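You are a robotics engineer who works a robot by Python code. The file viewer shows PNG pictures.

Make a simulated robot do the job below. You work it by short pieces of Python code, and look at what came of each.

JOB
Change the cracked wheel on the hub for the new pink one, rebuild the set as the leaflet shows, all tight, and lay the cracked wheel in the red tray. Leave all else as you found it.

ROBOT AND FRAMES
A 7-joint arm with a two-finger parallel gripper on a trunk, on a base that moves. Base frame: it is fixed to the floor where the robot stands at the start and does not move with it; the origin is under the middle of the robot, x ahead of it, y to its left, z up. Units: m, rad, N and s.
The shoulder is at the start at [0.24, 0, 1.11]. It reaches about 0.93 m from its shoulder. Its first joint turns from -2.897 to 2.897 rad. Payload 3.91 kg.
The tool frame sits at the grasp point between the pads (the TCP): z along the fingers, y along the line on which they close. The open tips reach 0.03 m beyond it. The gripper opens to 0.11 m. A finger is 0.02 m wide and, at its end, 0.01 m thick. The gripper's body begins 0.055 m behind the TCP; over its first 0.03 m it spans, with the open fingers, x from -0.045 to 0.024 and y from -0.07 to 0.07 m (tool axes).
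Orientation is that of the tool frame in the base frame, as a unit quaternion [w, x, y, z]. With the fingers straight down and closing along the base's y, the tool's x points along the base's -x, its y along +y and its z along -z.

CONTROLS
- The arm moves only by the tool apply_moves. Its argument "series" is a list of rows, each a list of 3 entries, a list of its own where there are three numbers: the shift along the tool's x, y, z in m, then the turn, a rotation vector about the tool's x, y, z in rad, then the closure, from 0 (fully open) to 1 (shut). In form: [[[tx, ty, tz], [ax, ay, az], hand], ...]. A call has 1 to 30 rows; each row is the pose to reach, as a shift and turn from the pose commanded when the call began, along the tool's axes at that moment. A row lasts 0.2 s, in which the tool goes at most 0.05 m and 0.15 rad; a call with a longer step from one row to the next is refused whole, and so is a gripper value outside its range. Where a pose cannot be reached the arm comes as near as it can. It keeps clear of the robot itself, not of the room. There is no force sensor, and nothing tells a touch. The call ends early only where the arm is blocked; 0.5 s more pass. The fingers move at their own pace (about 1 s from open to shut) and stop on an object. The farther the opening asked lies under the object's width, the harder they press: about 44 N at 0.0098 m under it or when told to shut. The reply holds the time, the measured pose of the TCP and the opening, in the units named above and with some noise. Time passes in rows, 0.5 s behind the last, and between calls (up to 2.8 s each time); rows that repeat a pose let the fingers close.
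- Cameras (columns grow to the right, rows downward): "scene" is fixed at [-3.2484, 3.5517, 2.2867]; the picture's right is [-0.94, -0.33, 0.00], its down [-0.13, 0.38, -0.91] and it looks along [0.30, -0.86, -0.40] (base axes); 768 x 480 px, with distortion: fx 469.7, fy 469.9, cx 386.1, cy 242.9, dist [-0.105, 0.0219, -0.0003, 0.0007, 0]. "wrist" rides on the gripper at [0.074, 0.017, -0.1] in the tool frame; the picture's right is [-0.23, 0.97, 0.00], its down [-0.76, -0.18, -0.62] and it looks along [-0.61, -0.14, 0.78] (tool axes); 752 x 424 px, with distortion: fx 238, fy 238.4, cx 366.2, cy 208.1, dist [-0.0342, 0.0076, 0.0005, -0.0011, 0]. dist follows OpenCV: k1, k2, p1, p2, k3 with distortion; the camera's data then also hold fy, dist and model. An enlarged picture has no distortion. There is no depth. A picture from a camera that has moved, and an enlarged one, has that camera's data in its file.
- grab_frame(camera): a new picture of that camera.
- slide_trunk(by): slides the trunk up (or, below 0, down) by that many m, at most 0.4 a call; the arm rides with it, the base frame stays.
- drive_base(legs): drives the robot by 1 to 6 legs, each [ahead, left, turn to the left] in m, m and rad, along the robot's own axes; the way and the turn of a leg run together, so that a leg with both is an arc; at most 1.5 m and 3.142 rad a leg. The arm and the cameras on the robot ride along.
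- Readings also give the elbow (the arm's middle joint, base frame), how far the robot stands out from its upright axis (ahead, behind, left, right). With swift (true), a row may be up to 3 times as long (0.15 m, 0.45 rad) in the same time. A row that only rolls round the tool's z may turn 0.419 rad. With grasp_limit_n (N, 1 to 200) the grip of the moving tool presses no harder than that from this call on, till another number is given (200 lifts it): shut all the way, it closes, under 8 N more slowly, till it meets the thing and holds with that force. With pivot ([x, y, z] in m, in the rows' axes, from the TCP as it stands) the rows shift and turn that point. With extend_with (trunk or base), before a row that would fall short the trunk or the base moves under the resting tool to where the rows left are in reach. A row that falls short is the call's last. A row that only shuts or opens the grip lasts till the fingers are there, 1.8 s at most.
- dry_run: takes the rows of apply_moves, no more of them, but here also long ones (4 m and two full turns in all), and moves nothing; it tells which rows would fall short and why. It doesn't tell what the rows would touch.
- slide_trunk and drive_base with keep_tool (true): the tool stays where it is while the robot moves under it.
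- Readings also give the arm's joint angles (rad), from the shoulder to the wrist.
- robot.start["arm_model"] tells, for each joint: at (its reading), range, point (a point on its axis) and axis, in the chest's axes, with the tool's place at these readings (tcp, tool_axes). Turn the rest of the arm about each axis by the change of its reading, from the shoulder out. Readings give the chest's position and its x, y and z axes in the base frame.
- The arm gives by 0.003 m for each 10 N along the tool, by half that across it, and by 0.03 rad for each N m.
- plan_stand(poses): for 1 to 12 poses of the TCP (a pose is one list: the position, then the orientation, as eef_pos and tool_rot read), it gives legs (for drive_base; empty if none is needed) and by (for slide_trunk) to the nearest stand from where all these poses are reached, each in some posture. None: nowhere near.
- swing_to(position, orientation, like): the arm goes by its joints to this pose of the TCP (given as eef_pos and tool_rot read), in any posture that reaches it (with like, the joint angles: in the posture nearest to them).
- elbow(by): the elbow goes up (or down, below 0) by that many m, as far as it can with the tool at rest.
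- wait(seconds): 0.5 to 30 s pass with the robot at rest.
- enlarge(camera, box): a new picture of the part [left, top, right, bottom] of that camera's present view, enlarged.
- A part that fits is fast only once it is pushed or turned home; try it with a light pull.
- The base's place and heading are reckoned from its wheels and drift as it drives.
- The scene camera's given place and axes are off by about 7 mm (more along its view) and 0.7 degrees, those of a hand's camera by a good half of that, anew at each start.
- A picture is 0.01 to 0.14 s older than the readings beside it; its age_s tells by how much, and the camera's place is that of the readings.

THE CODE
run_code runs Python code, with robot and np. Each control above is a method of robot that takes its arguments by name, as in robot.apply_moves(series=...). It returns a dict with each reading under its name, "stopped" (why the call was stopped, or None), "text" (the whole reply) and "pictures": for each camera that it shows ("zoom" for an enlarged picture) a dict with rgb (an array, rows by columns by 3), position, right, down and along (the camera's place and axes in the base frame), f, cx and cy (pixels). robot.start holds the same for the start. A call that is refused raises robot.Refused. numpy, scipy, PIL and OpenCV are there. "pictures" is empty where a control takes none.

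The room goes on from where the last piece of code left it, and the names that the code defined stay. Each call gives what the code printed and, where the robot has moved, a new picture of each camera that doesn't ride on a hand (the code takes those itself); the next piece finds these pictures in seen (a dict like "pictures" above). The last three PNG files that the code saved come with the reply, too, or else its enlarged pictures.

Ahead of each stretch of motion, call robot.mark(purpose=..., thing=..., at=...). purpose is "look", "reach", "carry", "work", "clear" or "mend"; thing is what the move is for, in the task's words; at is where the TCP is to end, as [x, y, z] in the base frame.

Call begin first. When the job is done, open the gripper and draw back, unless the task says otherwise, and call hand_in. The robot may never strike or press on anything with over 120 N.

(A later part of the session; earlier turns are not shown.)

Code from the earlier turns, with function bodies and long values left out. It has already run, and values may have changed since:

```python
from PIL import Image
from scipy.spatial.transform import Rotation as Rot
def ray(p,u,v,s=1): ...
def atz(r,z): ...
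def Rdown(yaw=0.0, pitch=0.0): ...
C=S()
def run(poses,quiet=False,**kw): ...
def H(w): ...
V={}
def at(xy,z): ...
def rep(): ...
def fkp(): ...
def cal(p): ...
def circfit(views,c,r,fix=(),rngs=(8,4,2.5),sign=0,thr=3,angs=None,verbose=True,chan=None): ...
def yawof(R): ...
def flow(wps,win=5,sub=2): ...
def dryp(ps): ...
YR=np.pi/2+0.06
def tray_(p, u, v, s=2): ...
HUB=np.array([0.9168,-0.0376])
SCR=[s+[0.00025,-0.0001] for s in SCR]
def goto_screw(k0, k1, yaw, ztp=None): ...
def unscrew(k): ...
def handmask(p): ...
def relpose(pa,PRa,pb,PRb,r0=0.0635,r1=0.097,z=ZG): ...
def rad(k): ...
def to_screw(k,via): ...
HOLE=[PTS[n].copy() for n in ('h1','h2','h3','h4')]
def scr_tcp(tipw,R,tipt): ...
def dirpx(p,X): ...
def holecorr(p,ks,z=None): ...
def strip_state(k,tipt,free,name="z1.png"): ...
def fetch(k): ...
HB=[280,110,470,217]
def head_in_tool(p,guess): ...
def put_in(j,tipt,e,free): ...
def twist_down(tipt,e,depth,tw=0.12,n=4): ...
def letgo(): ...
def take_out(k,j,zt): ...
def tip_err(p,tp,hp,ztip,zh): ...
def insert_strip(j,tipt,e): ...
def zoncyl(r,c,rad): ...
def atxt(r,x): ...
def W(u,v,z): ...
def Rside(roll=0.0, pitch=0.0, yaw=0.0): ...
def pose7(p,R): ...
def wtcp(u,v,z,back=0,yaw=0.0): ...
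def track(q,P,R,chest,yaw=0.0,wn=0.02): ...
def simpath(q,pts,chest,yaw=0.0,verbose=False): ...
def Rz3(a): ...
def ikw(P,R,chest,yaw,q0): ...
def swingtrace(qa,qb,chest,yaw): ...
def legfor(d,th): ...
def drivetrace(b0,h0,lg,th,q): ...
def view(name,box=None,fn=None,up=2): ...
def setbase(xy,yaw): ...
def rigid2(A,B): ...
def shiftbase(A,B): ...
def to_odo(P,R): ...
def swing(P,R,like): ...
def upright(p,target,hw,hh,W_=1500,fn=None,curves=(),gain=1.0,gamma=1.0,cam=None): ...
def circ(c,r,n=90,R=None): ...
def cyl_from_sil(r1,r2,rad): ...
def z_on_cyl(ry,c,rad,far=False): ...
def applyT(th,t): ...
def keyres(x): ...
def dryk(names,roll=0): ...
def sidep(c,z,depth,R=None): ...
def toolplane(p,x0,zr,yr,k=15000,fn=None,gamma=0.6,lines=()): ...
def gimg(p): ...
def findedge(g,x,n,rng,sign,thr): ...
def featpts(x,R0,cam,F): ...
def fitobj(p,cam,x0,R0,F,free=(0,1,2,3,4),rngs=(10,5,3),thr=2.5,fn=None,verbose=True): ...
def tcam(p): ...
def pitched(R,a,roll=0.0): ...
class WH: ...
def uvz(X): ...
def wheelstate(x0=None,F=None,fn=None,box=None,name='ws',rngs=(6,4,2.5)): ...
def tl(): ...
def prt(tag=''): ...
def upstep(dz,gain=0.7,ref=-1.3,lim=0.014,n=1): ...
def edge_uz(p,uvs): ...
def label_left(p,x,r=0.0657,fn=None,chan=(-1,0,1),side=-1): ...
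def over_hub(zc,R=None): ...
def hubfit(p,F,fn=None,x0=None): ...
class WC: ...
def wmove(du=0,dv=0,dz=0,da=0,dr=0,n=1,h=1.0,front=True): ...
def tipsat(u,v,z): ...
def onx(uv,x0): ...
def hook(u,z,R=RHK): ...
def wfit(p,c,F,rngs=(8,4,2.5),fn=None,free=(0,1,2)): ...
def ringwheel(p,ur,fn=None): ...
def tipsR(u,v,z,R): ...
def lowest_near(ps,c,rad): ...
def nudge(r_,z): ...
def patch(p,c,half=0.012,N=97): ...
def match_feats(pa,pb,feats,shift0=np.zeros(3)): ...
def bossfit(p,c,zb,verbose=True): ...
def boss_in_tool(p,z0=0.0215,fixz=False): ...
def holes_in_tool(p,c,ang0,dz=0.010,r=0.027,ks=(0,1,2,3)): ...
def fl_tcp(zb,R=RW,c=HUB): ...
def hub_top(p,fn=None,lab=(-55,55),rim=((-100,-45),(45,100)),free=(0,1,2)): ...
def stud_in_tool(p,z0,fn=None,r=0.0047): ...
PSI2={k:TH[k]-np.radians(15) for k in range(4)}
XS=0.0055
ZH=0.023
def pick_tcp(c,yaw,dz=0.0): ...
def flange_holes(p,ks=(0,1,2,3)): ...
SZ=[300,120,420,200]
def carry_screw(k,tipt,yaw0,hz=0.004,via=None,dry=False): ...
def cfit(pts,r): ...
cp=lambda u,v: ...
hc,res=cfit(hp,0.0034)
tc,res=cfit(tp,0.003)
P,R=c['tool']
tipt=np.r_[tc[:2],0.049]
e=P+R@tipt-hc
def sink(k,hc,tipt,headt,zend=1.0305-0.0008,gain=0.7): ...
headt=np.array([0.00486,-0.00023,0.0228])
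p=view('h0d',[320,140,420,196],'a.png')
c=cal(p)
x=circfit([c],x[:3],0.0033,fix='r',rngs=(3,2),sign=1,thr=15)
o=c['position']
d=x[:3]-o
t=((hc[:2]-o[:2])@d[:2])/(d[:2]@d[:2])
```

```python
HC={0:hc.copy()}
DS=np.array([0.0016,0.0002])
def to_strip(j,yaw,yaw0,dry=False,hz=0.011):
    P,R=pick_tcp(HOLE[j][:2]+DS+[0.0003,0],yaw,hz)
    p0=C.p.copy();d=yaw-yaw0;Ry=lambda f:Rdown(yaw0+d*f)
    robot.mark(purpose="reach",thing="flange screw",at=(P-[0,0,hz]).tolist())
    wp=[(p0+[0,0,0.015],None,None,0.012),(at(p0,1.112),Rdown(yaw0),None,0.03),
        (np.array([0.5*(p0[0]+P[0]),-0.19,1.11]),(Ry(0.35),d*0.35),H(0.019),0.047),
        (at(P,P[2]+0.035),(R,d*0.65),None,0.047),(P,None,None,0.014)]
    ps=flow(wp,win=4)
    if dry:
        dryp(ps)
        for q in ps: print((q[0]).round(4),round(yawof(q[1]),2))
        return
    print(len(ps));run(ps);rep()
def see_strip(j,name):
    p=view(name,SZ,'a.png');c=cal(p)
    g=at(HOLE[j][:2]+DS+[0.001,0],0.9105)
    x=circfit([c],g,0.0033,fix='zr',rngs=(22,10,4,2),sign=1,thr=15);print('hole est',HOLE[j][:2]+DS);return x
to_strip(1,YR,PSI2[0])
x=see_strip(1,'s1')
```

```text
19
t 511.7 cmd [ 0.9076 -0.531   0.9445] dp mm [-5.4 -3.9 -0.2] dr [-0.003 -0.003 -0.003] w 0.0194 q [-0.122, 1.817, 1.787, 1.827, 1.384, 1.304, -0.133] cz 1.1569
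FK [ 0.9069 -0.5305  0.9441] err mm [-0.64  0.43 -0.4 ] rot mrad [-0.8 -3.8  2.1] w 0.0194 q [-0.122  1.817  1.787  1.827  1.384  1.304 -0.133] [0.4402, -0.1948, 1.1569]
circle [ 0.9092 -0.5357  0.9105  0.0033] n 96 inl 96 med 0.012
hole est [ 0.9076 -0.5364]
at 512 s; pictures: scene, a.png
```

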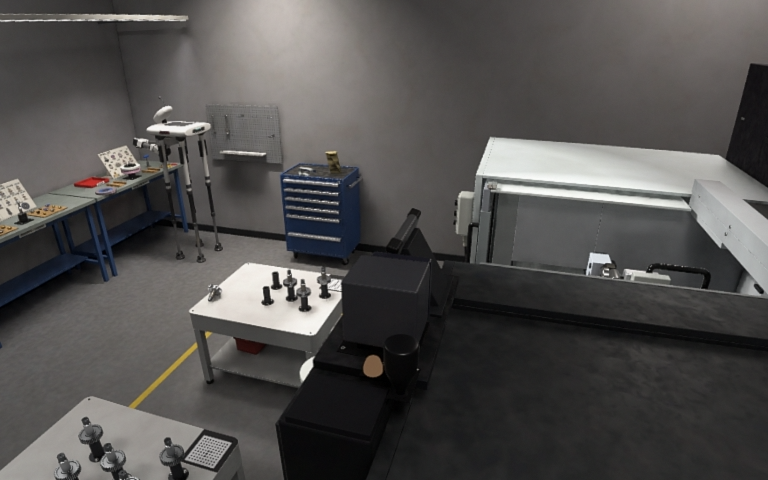

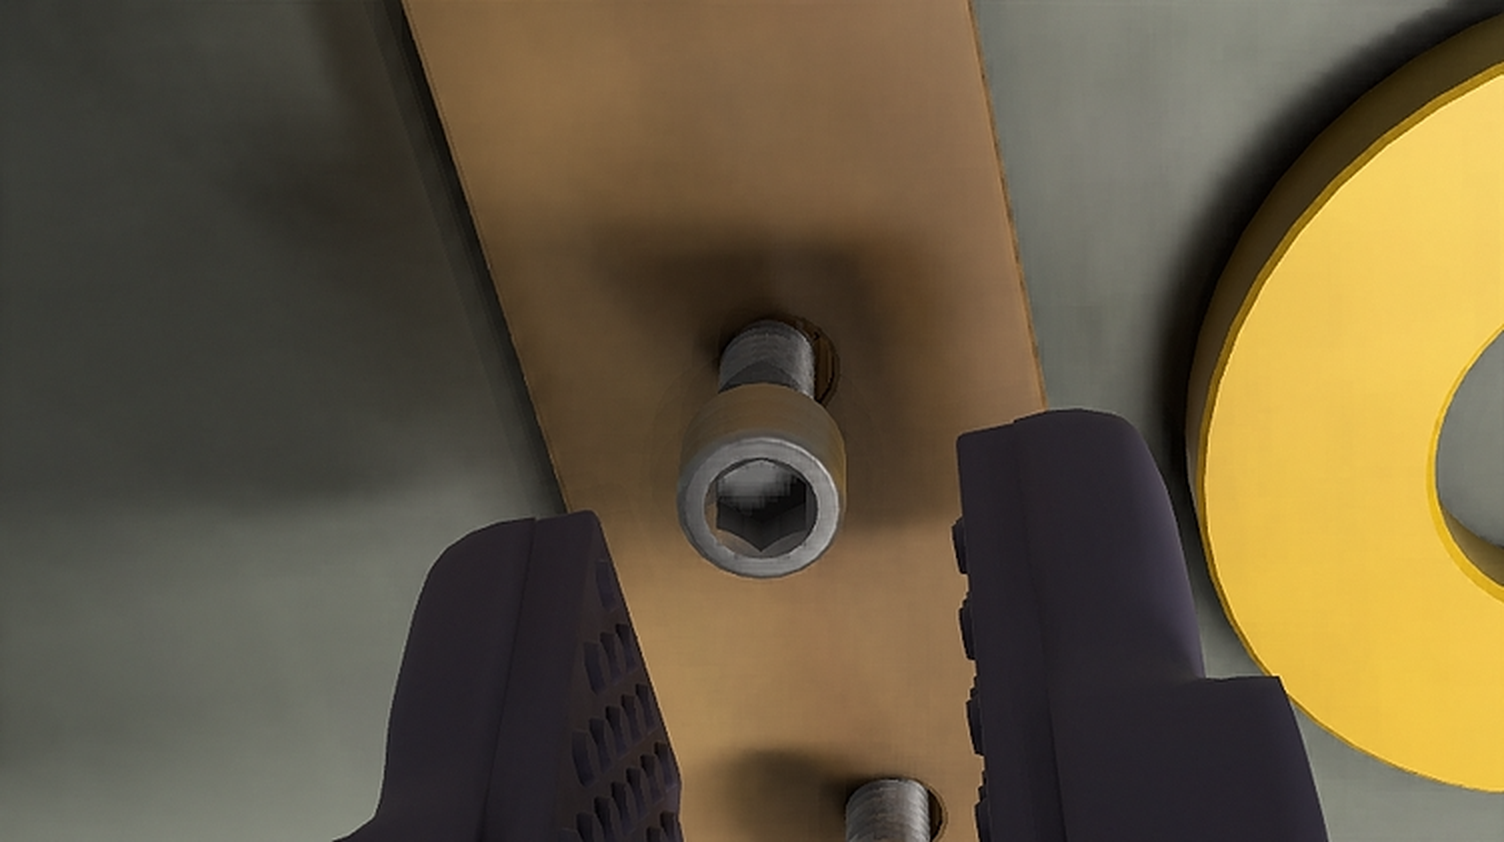

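```python
def grab_screw(c,yaw,name):
    P,R=pick_tcp(c,yaw,0.0005);f,_=fkp();P[:2]+=0.5*(C.p-f)[:2]
    run([(np.r_[P[:2],0.5*(C.p[2]+P[2])],R,C.h),(P,R,C.h),(P,R,1.0)],quiet=True);rep()
    p=view(name,SZ,'c.png');h=head_in_tool(p,np.array([XS,0,ZH]));print('head',h*1000)
    assert 0.0072<C.r['gripper_width']<0.0105 and abs(h[0]-XS)<0.002 and abs(h[1])<0.0015
    return h
h=grab_screw([0.9082,-0.5357],YR,'s1g')
DH=np.array([0.0004,0.0001])
carry_screw(1,np.array([h[0]+0.0004,-0.0005,0.049]),YR,hz=0.0045,via=np.array([0.892,-0.08,1.117]))
KZ=[320,140,420,196]
def gam(p,box=(230,50,420,200),fn='b.png'):
    im=np.clip((p['rgb'].astype(float)/255)**0.45*255*1.2,0,255).astype(np.uint8)
    Image.fromarray(im[box[1]:box[3],box[0]:box[2]]).resize(((box[2]-box[0])*8,(box[3]-box[1])*8),Image.BICUBIC).save(fn)
view('h1w',HB,'a.png');p=view('h1',KZ);gam(p)
```

```text
FK [ 0.9081 -0.5305  0.9339] err mm [-0.09 -0.1  -0.05] rot mrad [-3.  -4.   1.1] w 0.0086 q [-0.119  1.803  1.803  1.824  1.401  1.29  -0.133] [0.4402, -0.1948, 1.1569]
head [ 5.6352  0.4939 23.    ]
23
t 518.2 cmd [ 0.8935 -0.0149  1.0744] dp mm [-0.7 -3.1 -1.9] dr [-0.004  0.002 -0.007] w 0.0086 q [-1.555, 1.77, 1.328, 2.122, 1.267, 1.669, 0.394] cz 1.1532
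FK [ 0.8931 -0.0143  1.073 ] err mm [-0.37  0.68 -1.35] rot mrad [-4.4  4.2 -1.5] w 0.0086 q [-1.555  1.77   1.328  2.122  1.267  1.669  0.394] [0.4409, -0.1941, 1.1532]
at 518 s; pictures: scene, c.png, a.png, b.png
```

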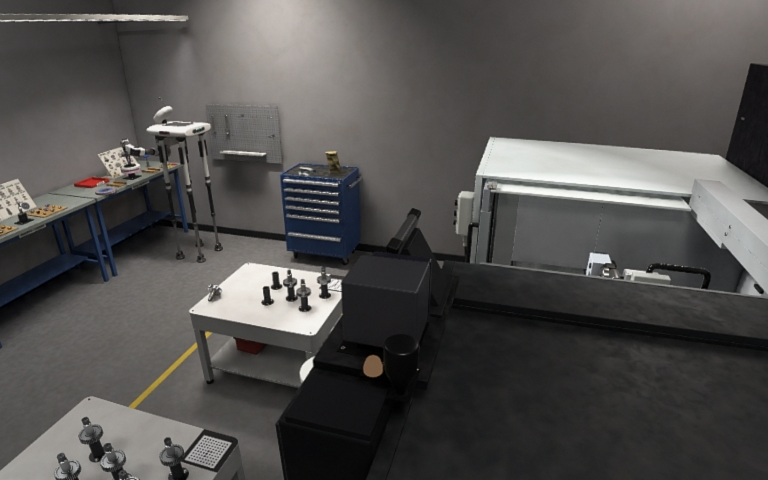

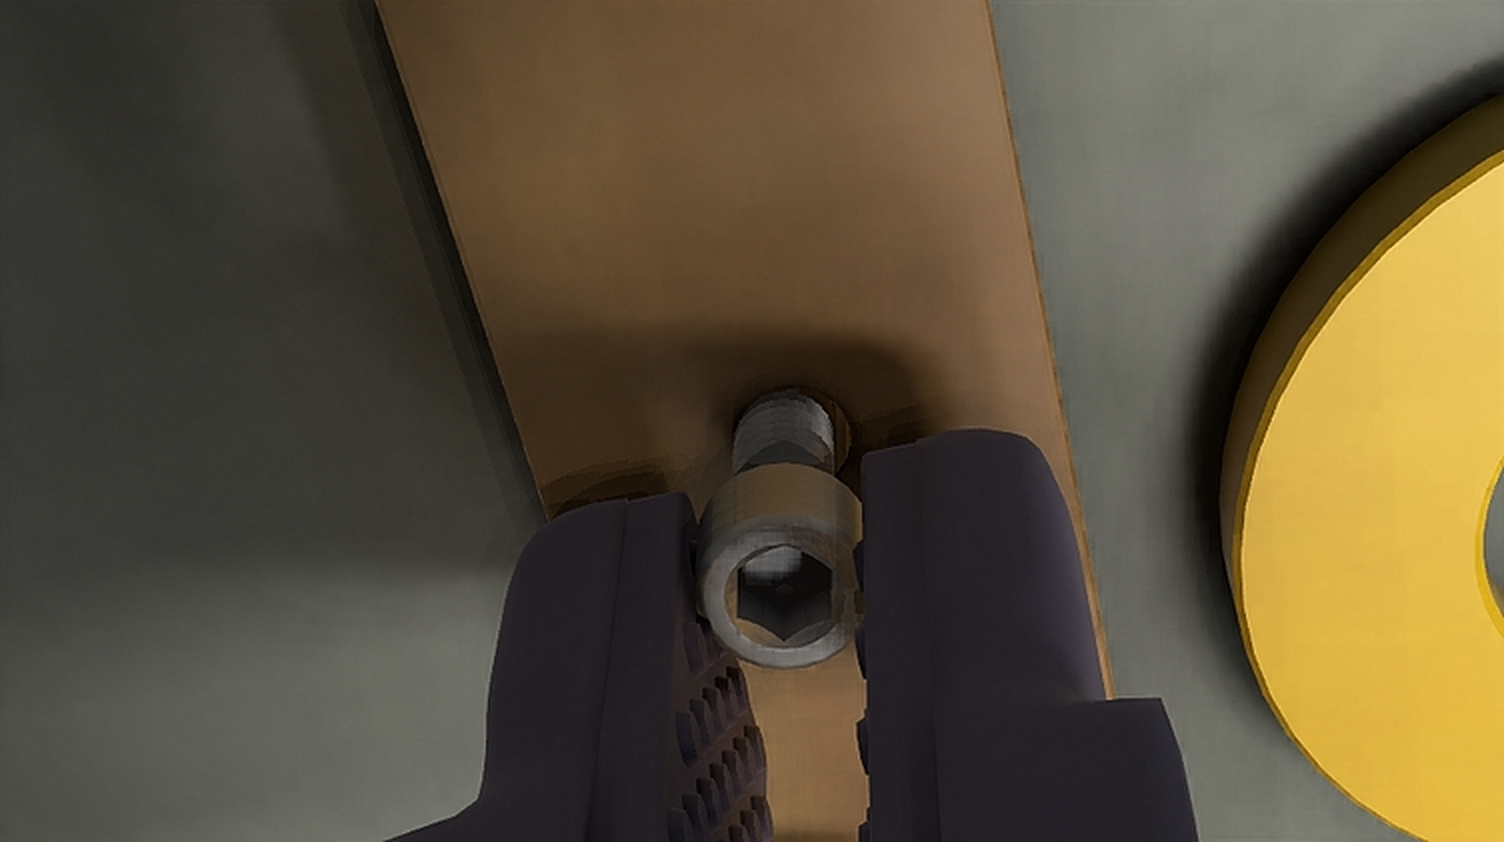

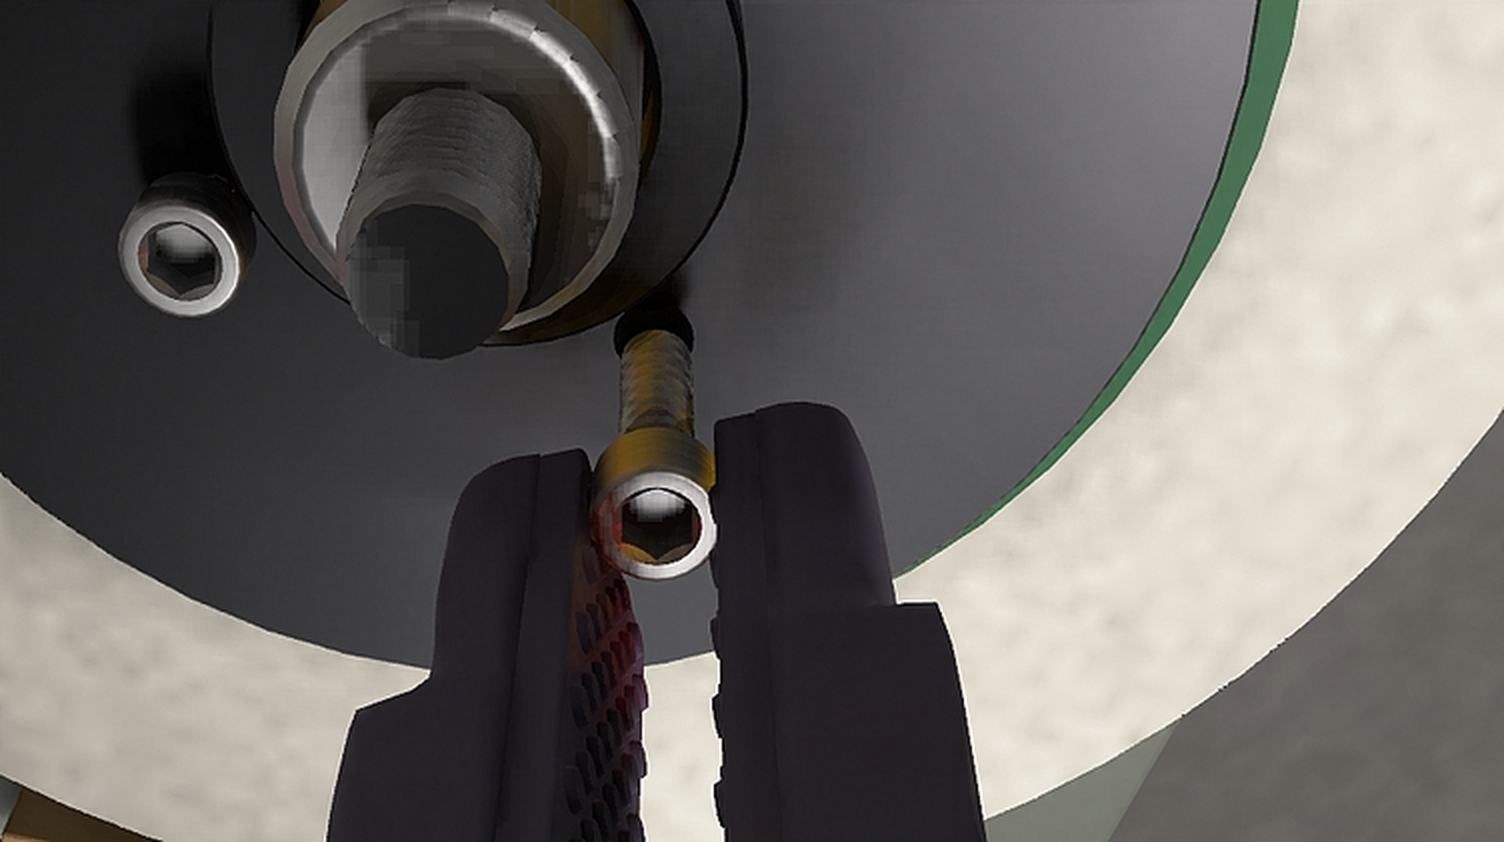

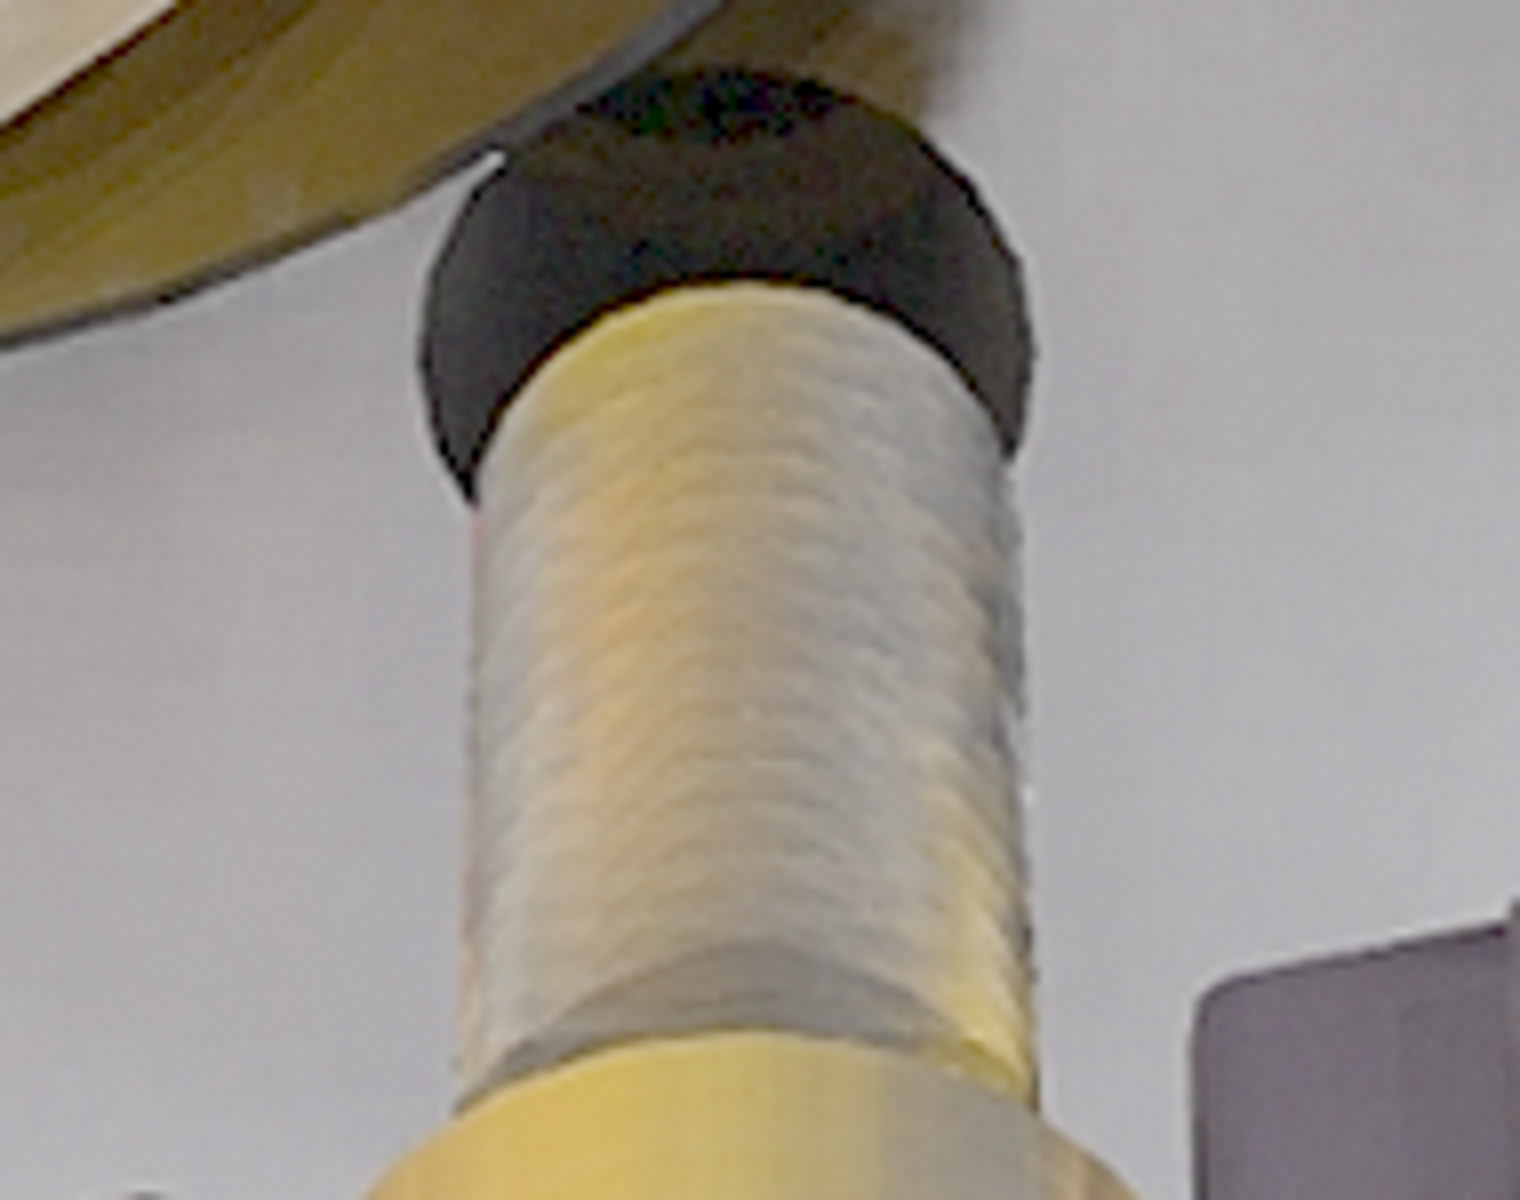

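```python
def measure_ins(p,pw,holepx,tippx,dzg,k):
    c=cal(p)
    hp=[atz(ray(c,*cp(*q)),1.0209) for q in holepx];hc,r1=cfit(hp,0.0034)
    tp=[atz(tray_(p,*cp(*q),s=1),0.0485+dzg) for q in tippx];tc,r2=cfit(tp,0.003)
    tipt=np.r_[tc[:2],0.049+dzg];P,R=c['tool'];e=P+R@tipt-hc
    headt=head_in_tool(p,np.array([0.005,-0.0002,0.0228+dzg]))
    print('hole',hc.round(5),round(r1,3),'tip',(tipt*1000).round(2),round(r2,3),'head',(headt*1000).round(2),'e',(e*1000).round(2))
    return hc,tipt,headt,e
hc,tipt,headt,e=measure_ins(V['h1'],V['h1w'],[(470,505),(435,440),(418,360),(432,265),(480,180),(660,72),(750,65),(850,88),(940,155),(1010,250),(1036,350),(1015,455)],
  [(478,490),(510,410),(580,338),(660,294),(750,280),(840,295),(920,345),(985,425)],0.0007,1)
c=cal(V['h1w'])
x=circfit([c],at(SCR[0],1.0305),0.0033,fix='zr',rngs=(14,5,2),sign=1,thr=15);print(np.linalg.norm(x[:2]-hc[:2]))
print(circfit([c],at(HUB,1.0636),0.0053,fix='zr',rngs=(14,5,2)))
```

```text
hole [ 0.897  -0.0196  1.0209] 0.026 tip [ 5.77 -0.52 49.7 ] 0.037 head [ 5.16 -0.27 23.5 ] e [-0.5   0.63  2.45]
circle [ 0.9351 -0.0172  1.0305  0.0033] n 120 inl 120 med 0.069
0.03809735027145873
circle [ 0.9171 -0.0377  1.0636  0.0053] n 67 inl 67 med 0.063
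[ 0.9171 -0.0377  1.0636  0.0053]
at 518 s; pictures: none, as the robot has not moved
```

```python
HC[1]=hc.copy()
robot.mark(purpose="carry",thing="flange screw",at=(C.p-e-[0,0,0.0165]).tolist())
twist_down(tipt,e,0.003,tw=0.08);rep()
p=view('h1b',KZ,'a.png');P,R=fkp();print(P+R@tipt-hc)
```

```text
FK [ 0.8936 -0.0149  1.0673] err mm [-0.4   0.65 -1.62] rot mrad [-4.   1.5  5.4] w 0.0086 q [-1.555  1.765  1.34   2.129  1.279  1.658  0.384] [0.4408, -0.1941, 1.1532]
[ 0.0001  0.     -0.0033]
at 519 s; pictures: scene, a.png
```

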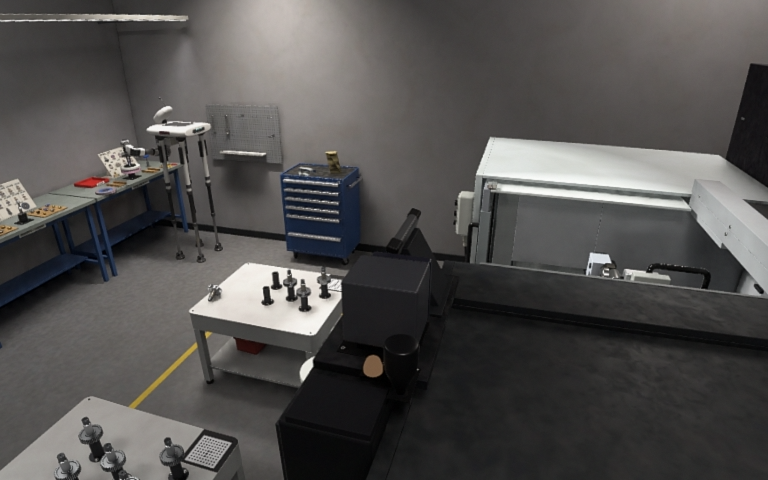

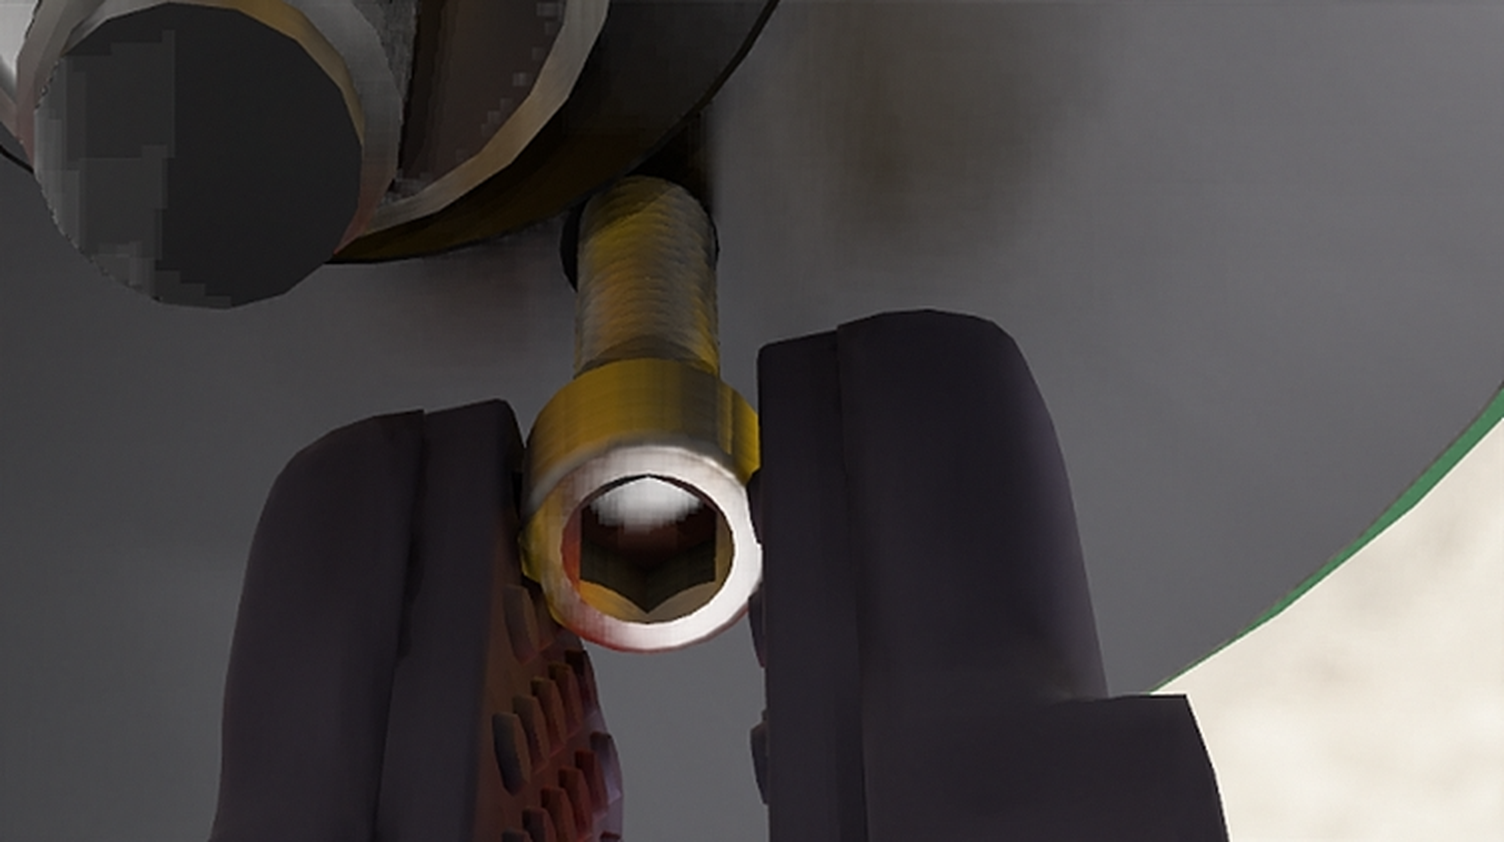

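```python
def sink(k,hc,tipt,headt,press=0.001,gain=0.7):
    P,R=fkp();off=C.p-P   # tracking offset
    ax=tipt-headt;ax/=np.linalg.norm(ax);R0=C.R
    w=R@ax;rv=np.cross(w,[0,0,-1.])*gain
    h0=C.p+R0@headt;h1=np.r_[hc[:2]+off[:2]-(1-gain)*w[:2]*0.013,1.0305-press+np.clip(off[2],0.0005,0.0015)]
    ps=[]
    for t,a in [(0.2,0.03),(0.45,-0.02),(0.7,0.03),(0.88,-0.02),(1.0,0.02),(1.0,0.0)]:
        Rr=Rot.from_rotvec([0,0,a]).as_matrix()@Rot.from_rotvec(rv*min(1,t*1.5)).as_matrix()@R0
        hh=h0+(h1-h0)*np.array([min(1,t*1.3),min(1,t*1.3),t]);ps.append((hh-Rr@headt,Rr,1.0))
    run(ps,quiet=True);rep();P,R=fkp();print("head top",P+R@headt);return (P+R@headt)[2]
def release(k):
    robot.mark(purpose="clear",thing="flange screw",at=(C.p+[0,0,0.05]).tolist())
    run([(C.p.copy(),C.R.copy(),H(0.017))],quiet=True);rep()
    p=view('h%dd'%k,KZ,'b.png');c=cal(p);hc=HC[k]
    x=circfit([c],at(hc,1.0305),0.0033,fix='zr',rngs=(14,5,2),sign=1,thr=15)
    o=c['position'];d=x[:3]-o;t=((hc[:2]-o[:2])@d[:2])/(d[:2]@d[:2]);print(o+t*d)
z=sink(1,hc,tipt,headt);view('h1c',KZ,'a.png')
if z<1.0310: release(1)
```

```text
FK [ 0.8939 -0.0155  1.0534] err mm [-0.67  0.88 -1.21] rot mrad [ 4.  -2.4  6. ] w 0.0086 q [-1.545  1.761  1.375  2.142  1.312  1.648  0.37 ] [0.4411, -0.194, 1.1532]
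head top [ 0.8968 -0.0192  1.0298]
FK [ 0.8933 -0.0165  1.0527] err mm [-1.28 -0.11 -1.85] rot mrad [ 2.5 -1.8 -1.9] w 0.0176 q [-1.545  1.759  1.375  2.145  1.312  1.648  0.375] [0.4408, -0.1941, 1.1532]
circle [ 0.8975 -0.0195  1.0305  0.0033] n 120 inl 120 med 0.071
[ 0.8975 -0.0195  1.0304]
at 522 s; pictures: scene, a.png, b.png
```

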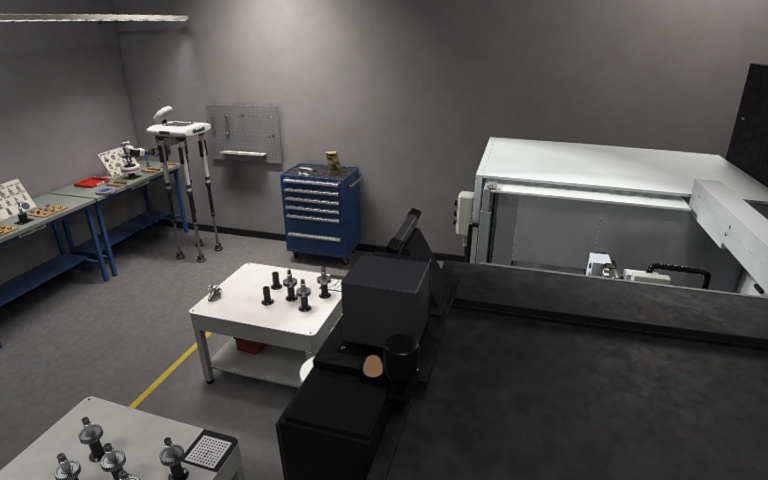

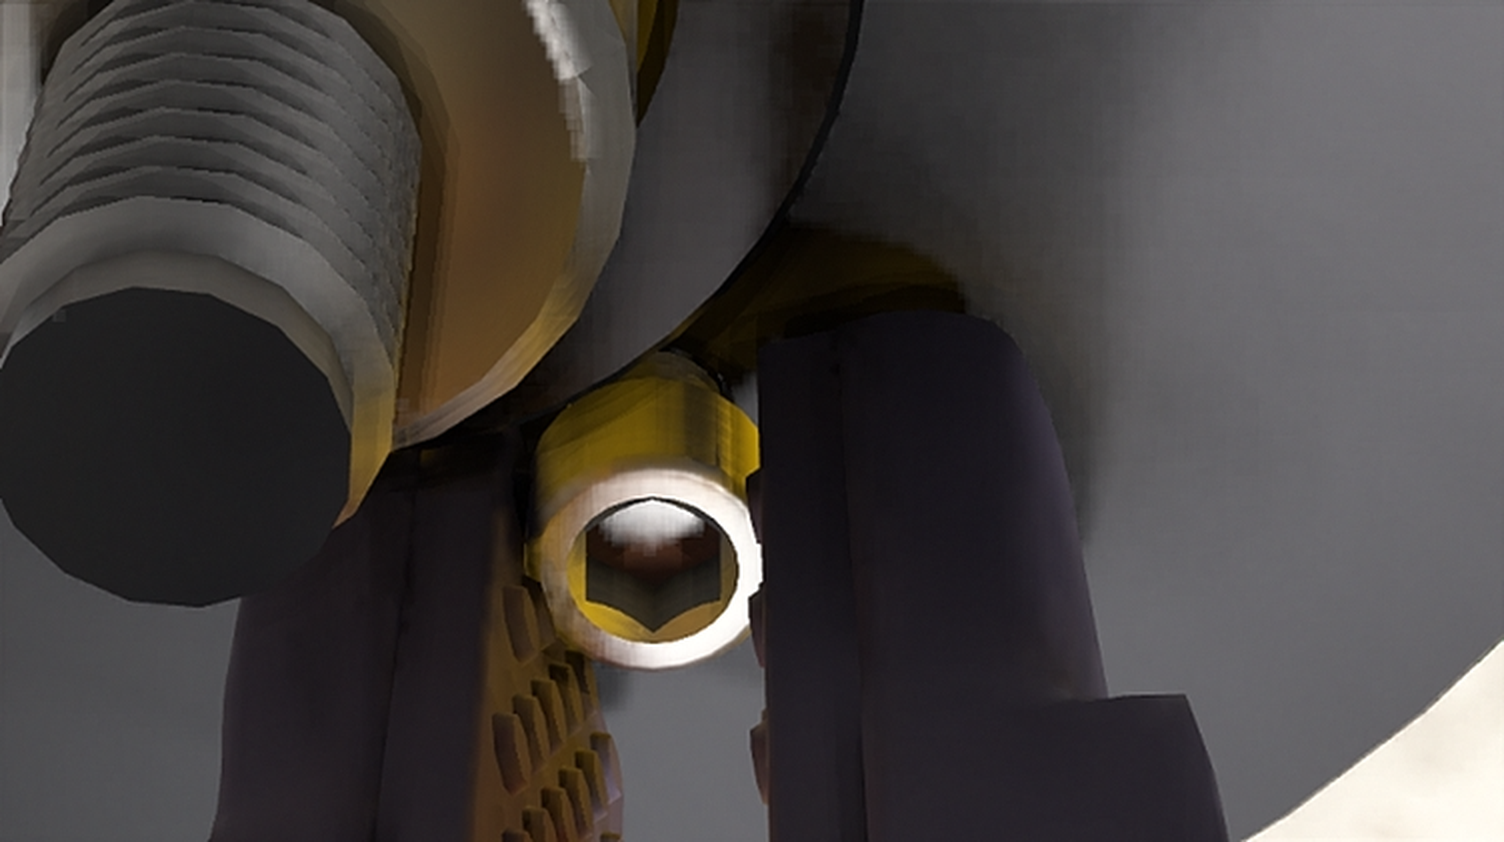

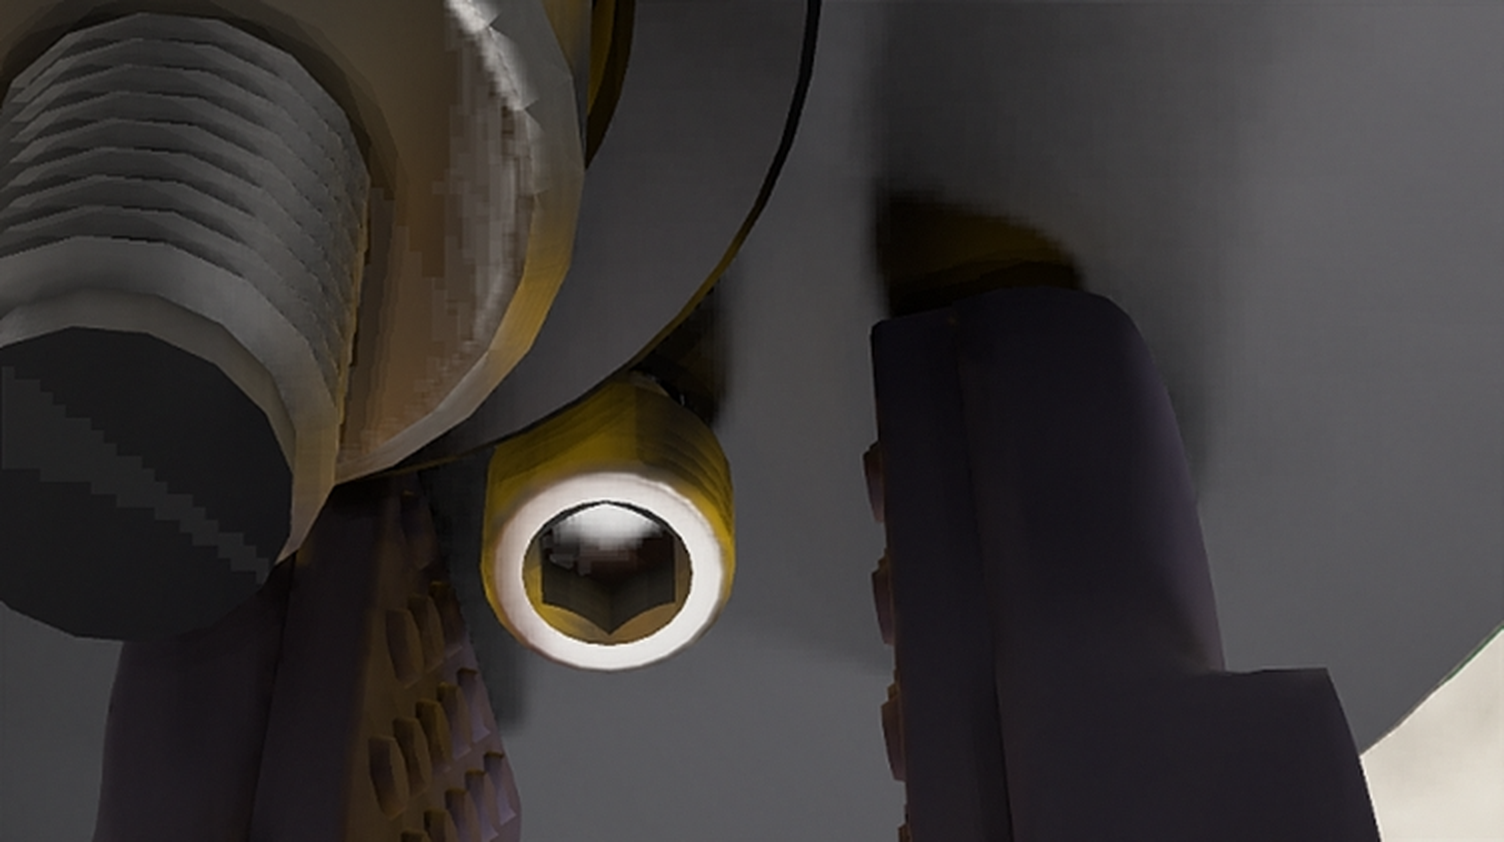

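```python
DS=np.array([0.0018,0.0005])
to_strip(2,YR,PSI2[1])
x=see_strip(2,'s2')
```

```text
19
t 526.0 cmd [ 0.9057 -0.4948  0.9445] dp mm [-2.3 -3.9 -2.7] dr [ 0.003 -0.003 -0.002] w 0.0195 q [-0.234, 1.744, 1.714, 1.909, 1.456, 1.382, -0.133] cz 1.1562
FK [ 0.9082 -0.4952  0.9441] err mm [ 2.54 -0.4  -0.43] rot mrad [ 2.  -3.6  3.8] w 0.0195 q [-0.234  1.744  1.714  1.909  1.456  1.382 -0.133] [0.4406, -0.1948, 1.1562]
circle [ 0.9072 -0.5002  0.9105  0.0033] n 114 inl 114 med 0.01
hole est [ 0.9057 -0.5002]
at 526 s; pictures: scene, a.png
```

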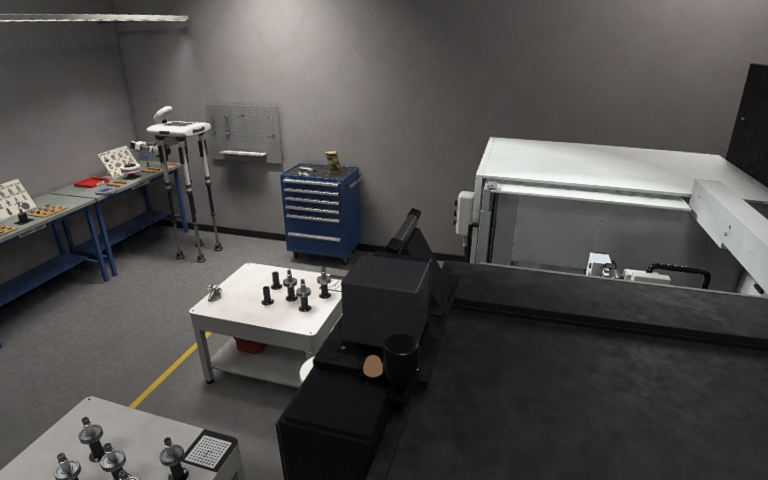

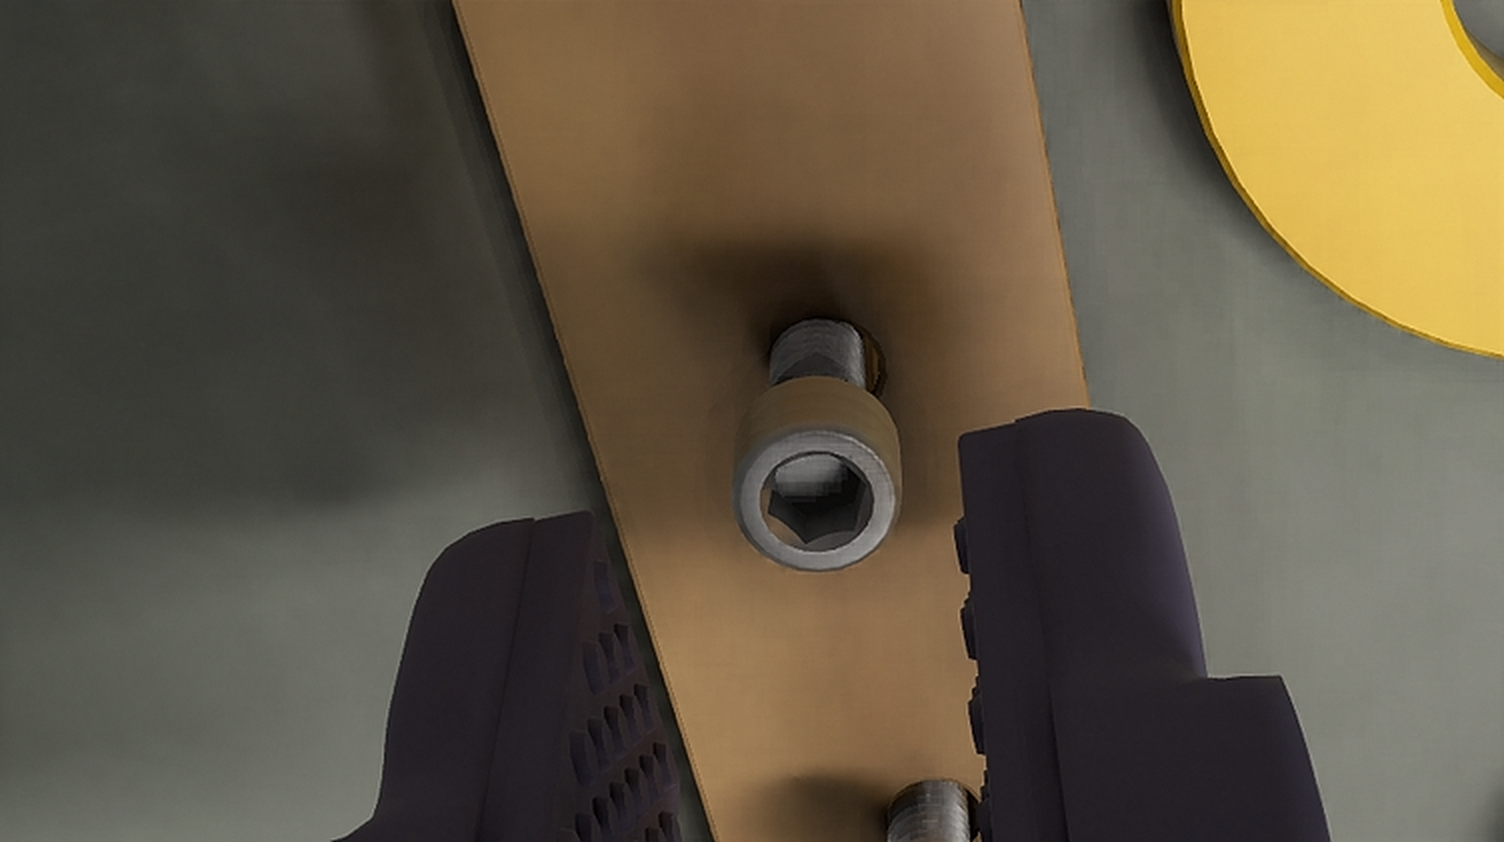

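```python
h=grab_screw([0.9062,-0.5002],YR,'s2g');dzg=fkp()[0][2]-0.9332;print(dzg)
DH=np.array([0.0003,0.0001])
carry_screw(2,np.array([h[0]+0.0004,-0.0005,0.049+dzg]),YR,hz=0.0045)
view('h2w',HB,'a.png');p=view('h2',KZ);gam(p)
```

```text
FK [ 0.9047 -0.4957  0.9337] err mm [ 0.07 -1.16 -0.27] rot mrad [ 0.7 -1.2  2.5] w 0.0087 q [-0.23   1.731  1.731  1.916  1.473  1.368 -0.143] [0.4406, -0.1948, 1.1562]
head [ 5.7192 -0.17   23.    ]
0.0005317683918094618
25
t 532.7 cmd [ 0.8946 -0.0616  1.0749] dp mm [-3.4 -2.8 -1.4] dr [ 0.003  0.003 -0.006] w 0.0087 q [-1.487, 1.822, 1.34, 2.187, 1.234, 1.611, -1.307] cz 1.1567
FK [ 0.8935 -0.0614  1.0741] err mm [-1.15  0.23 -0.85] rot mrad [ 2.6  1.9 -0.3] w 0.0087 q [-1.487  1.822  1.34   2.187  1.234  1.611 -1.307] [0.44, -0.1953, 1.1567]
at 533 s; pictures: scene, c.png, a.png, b.png
```

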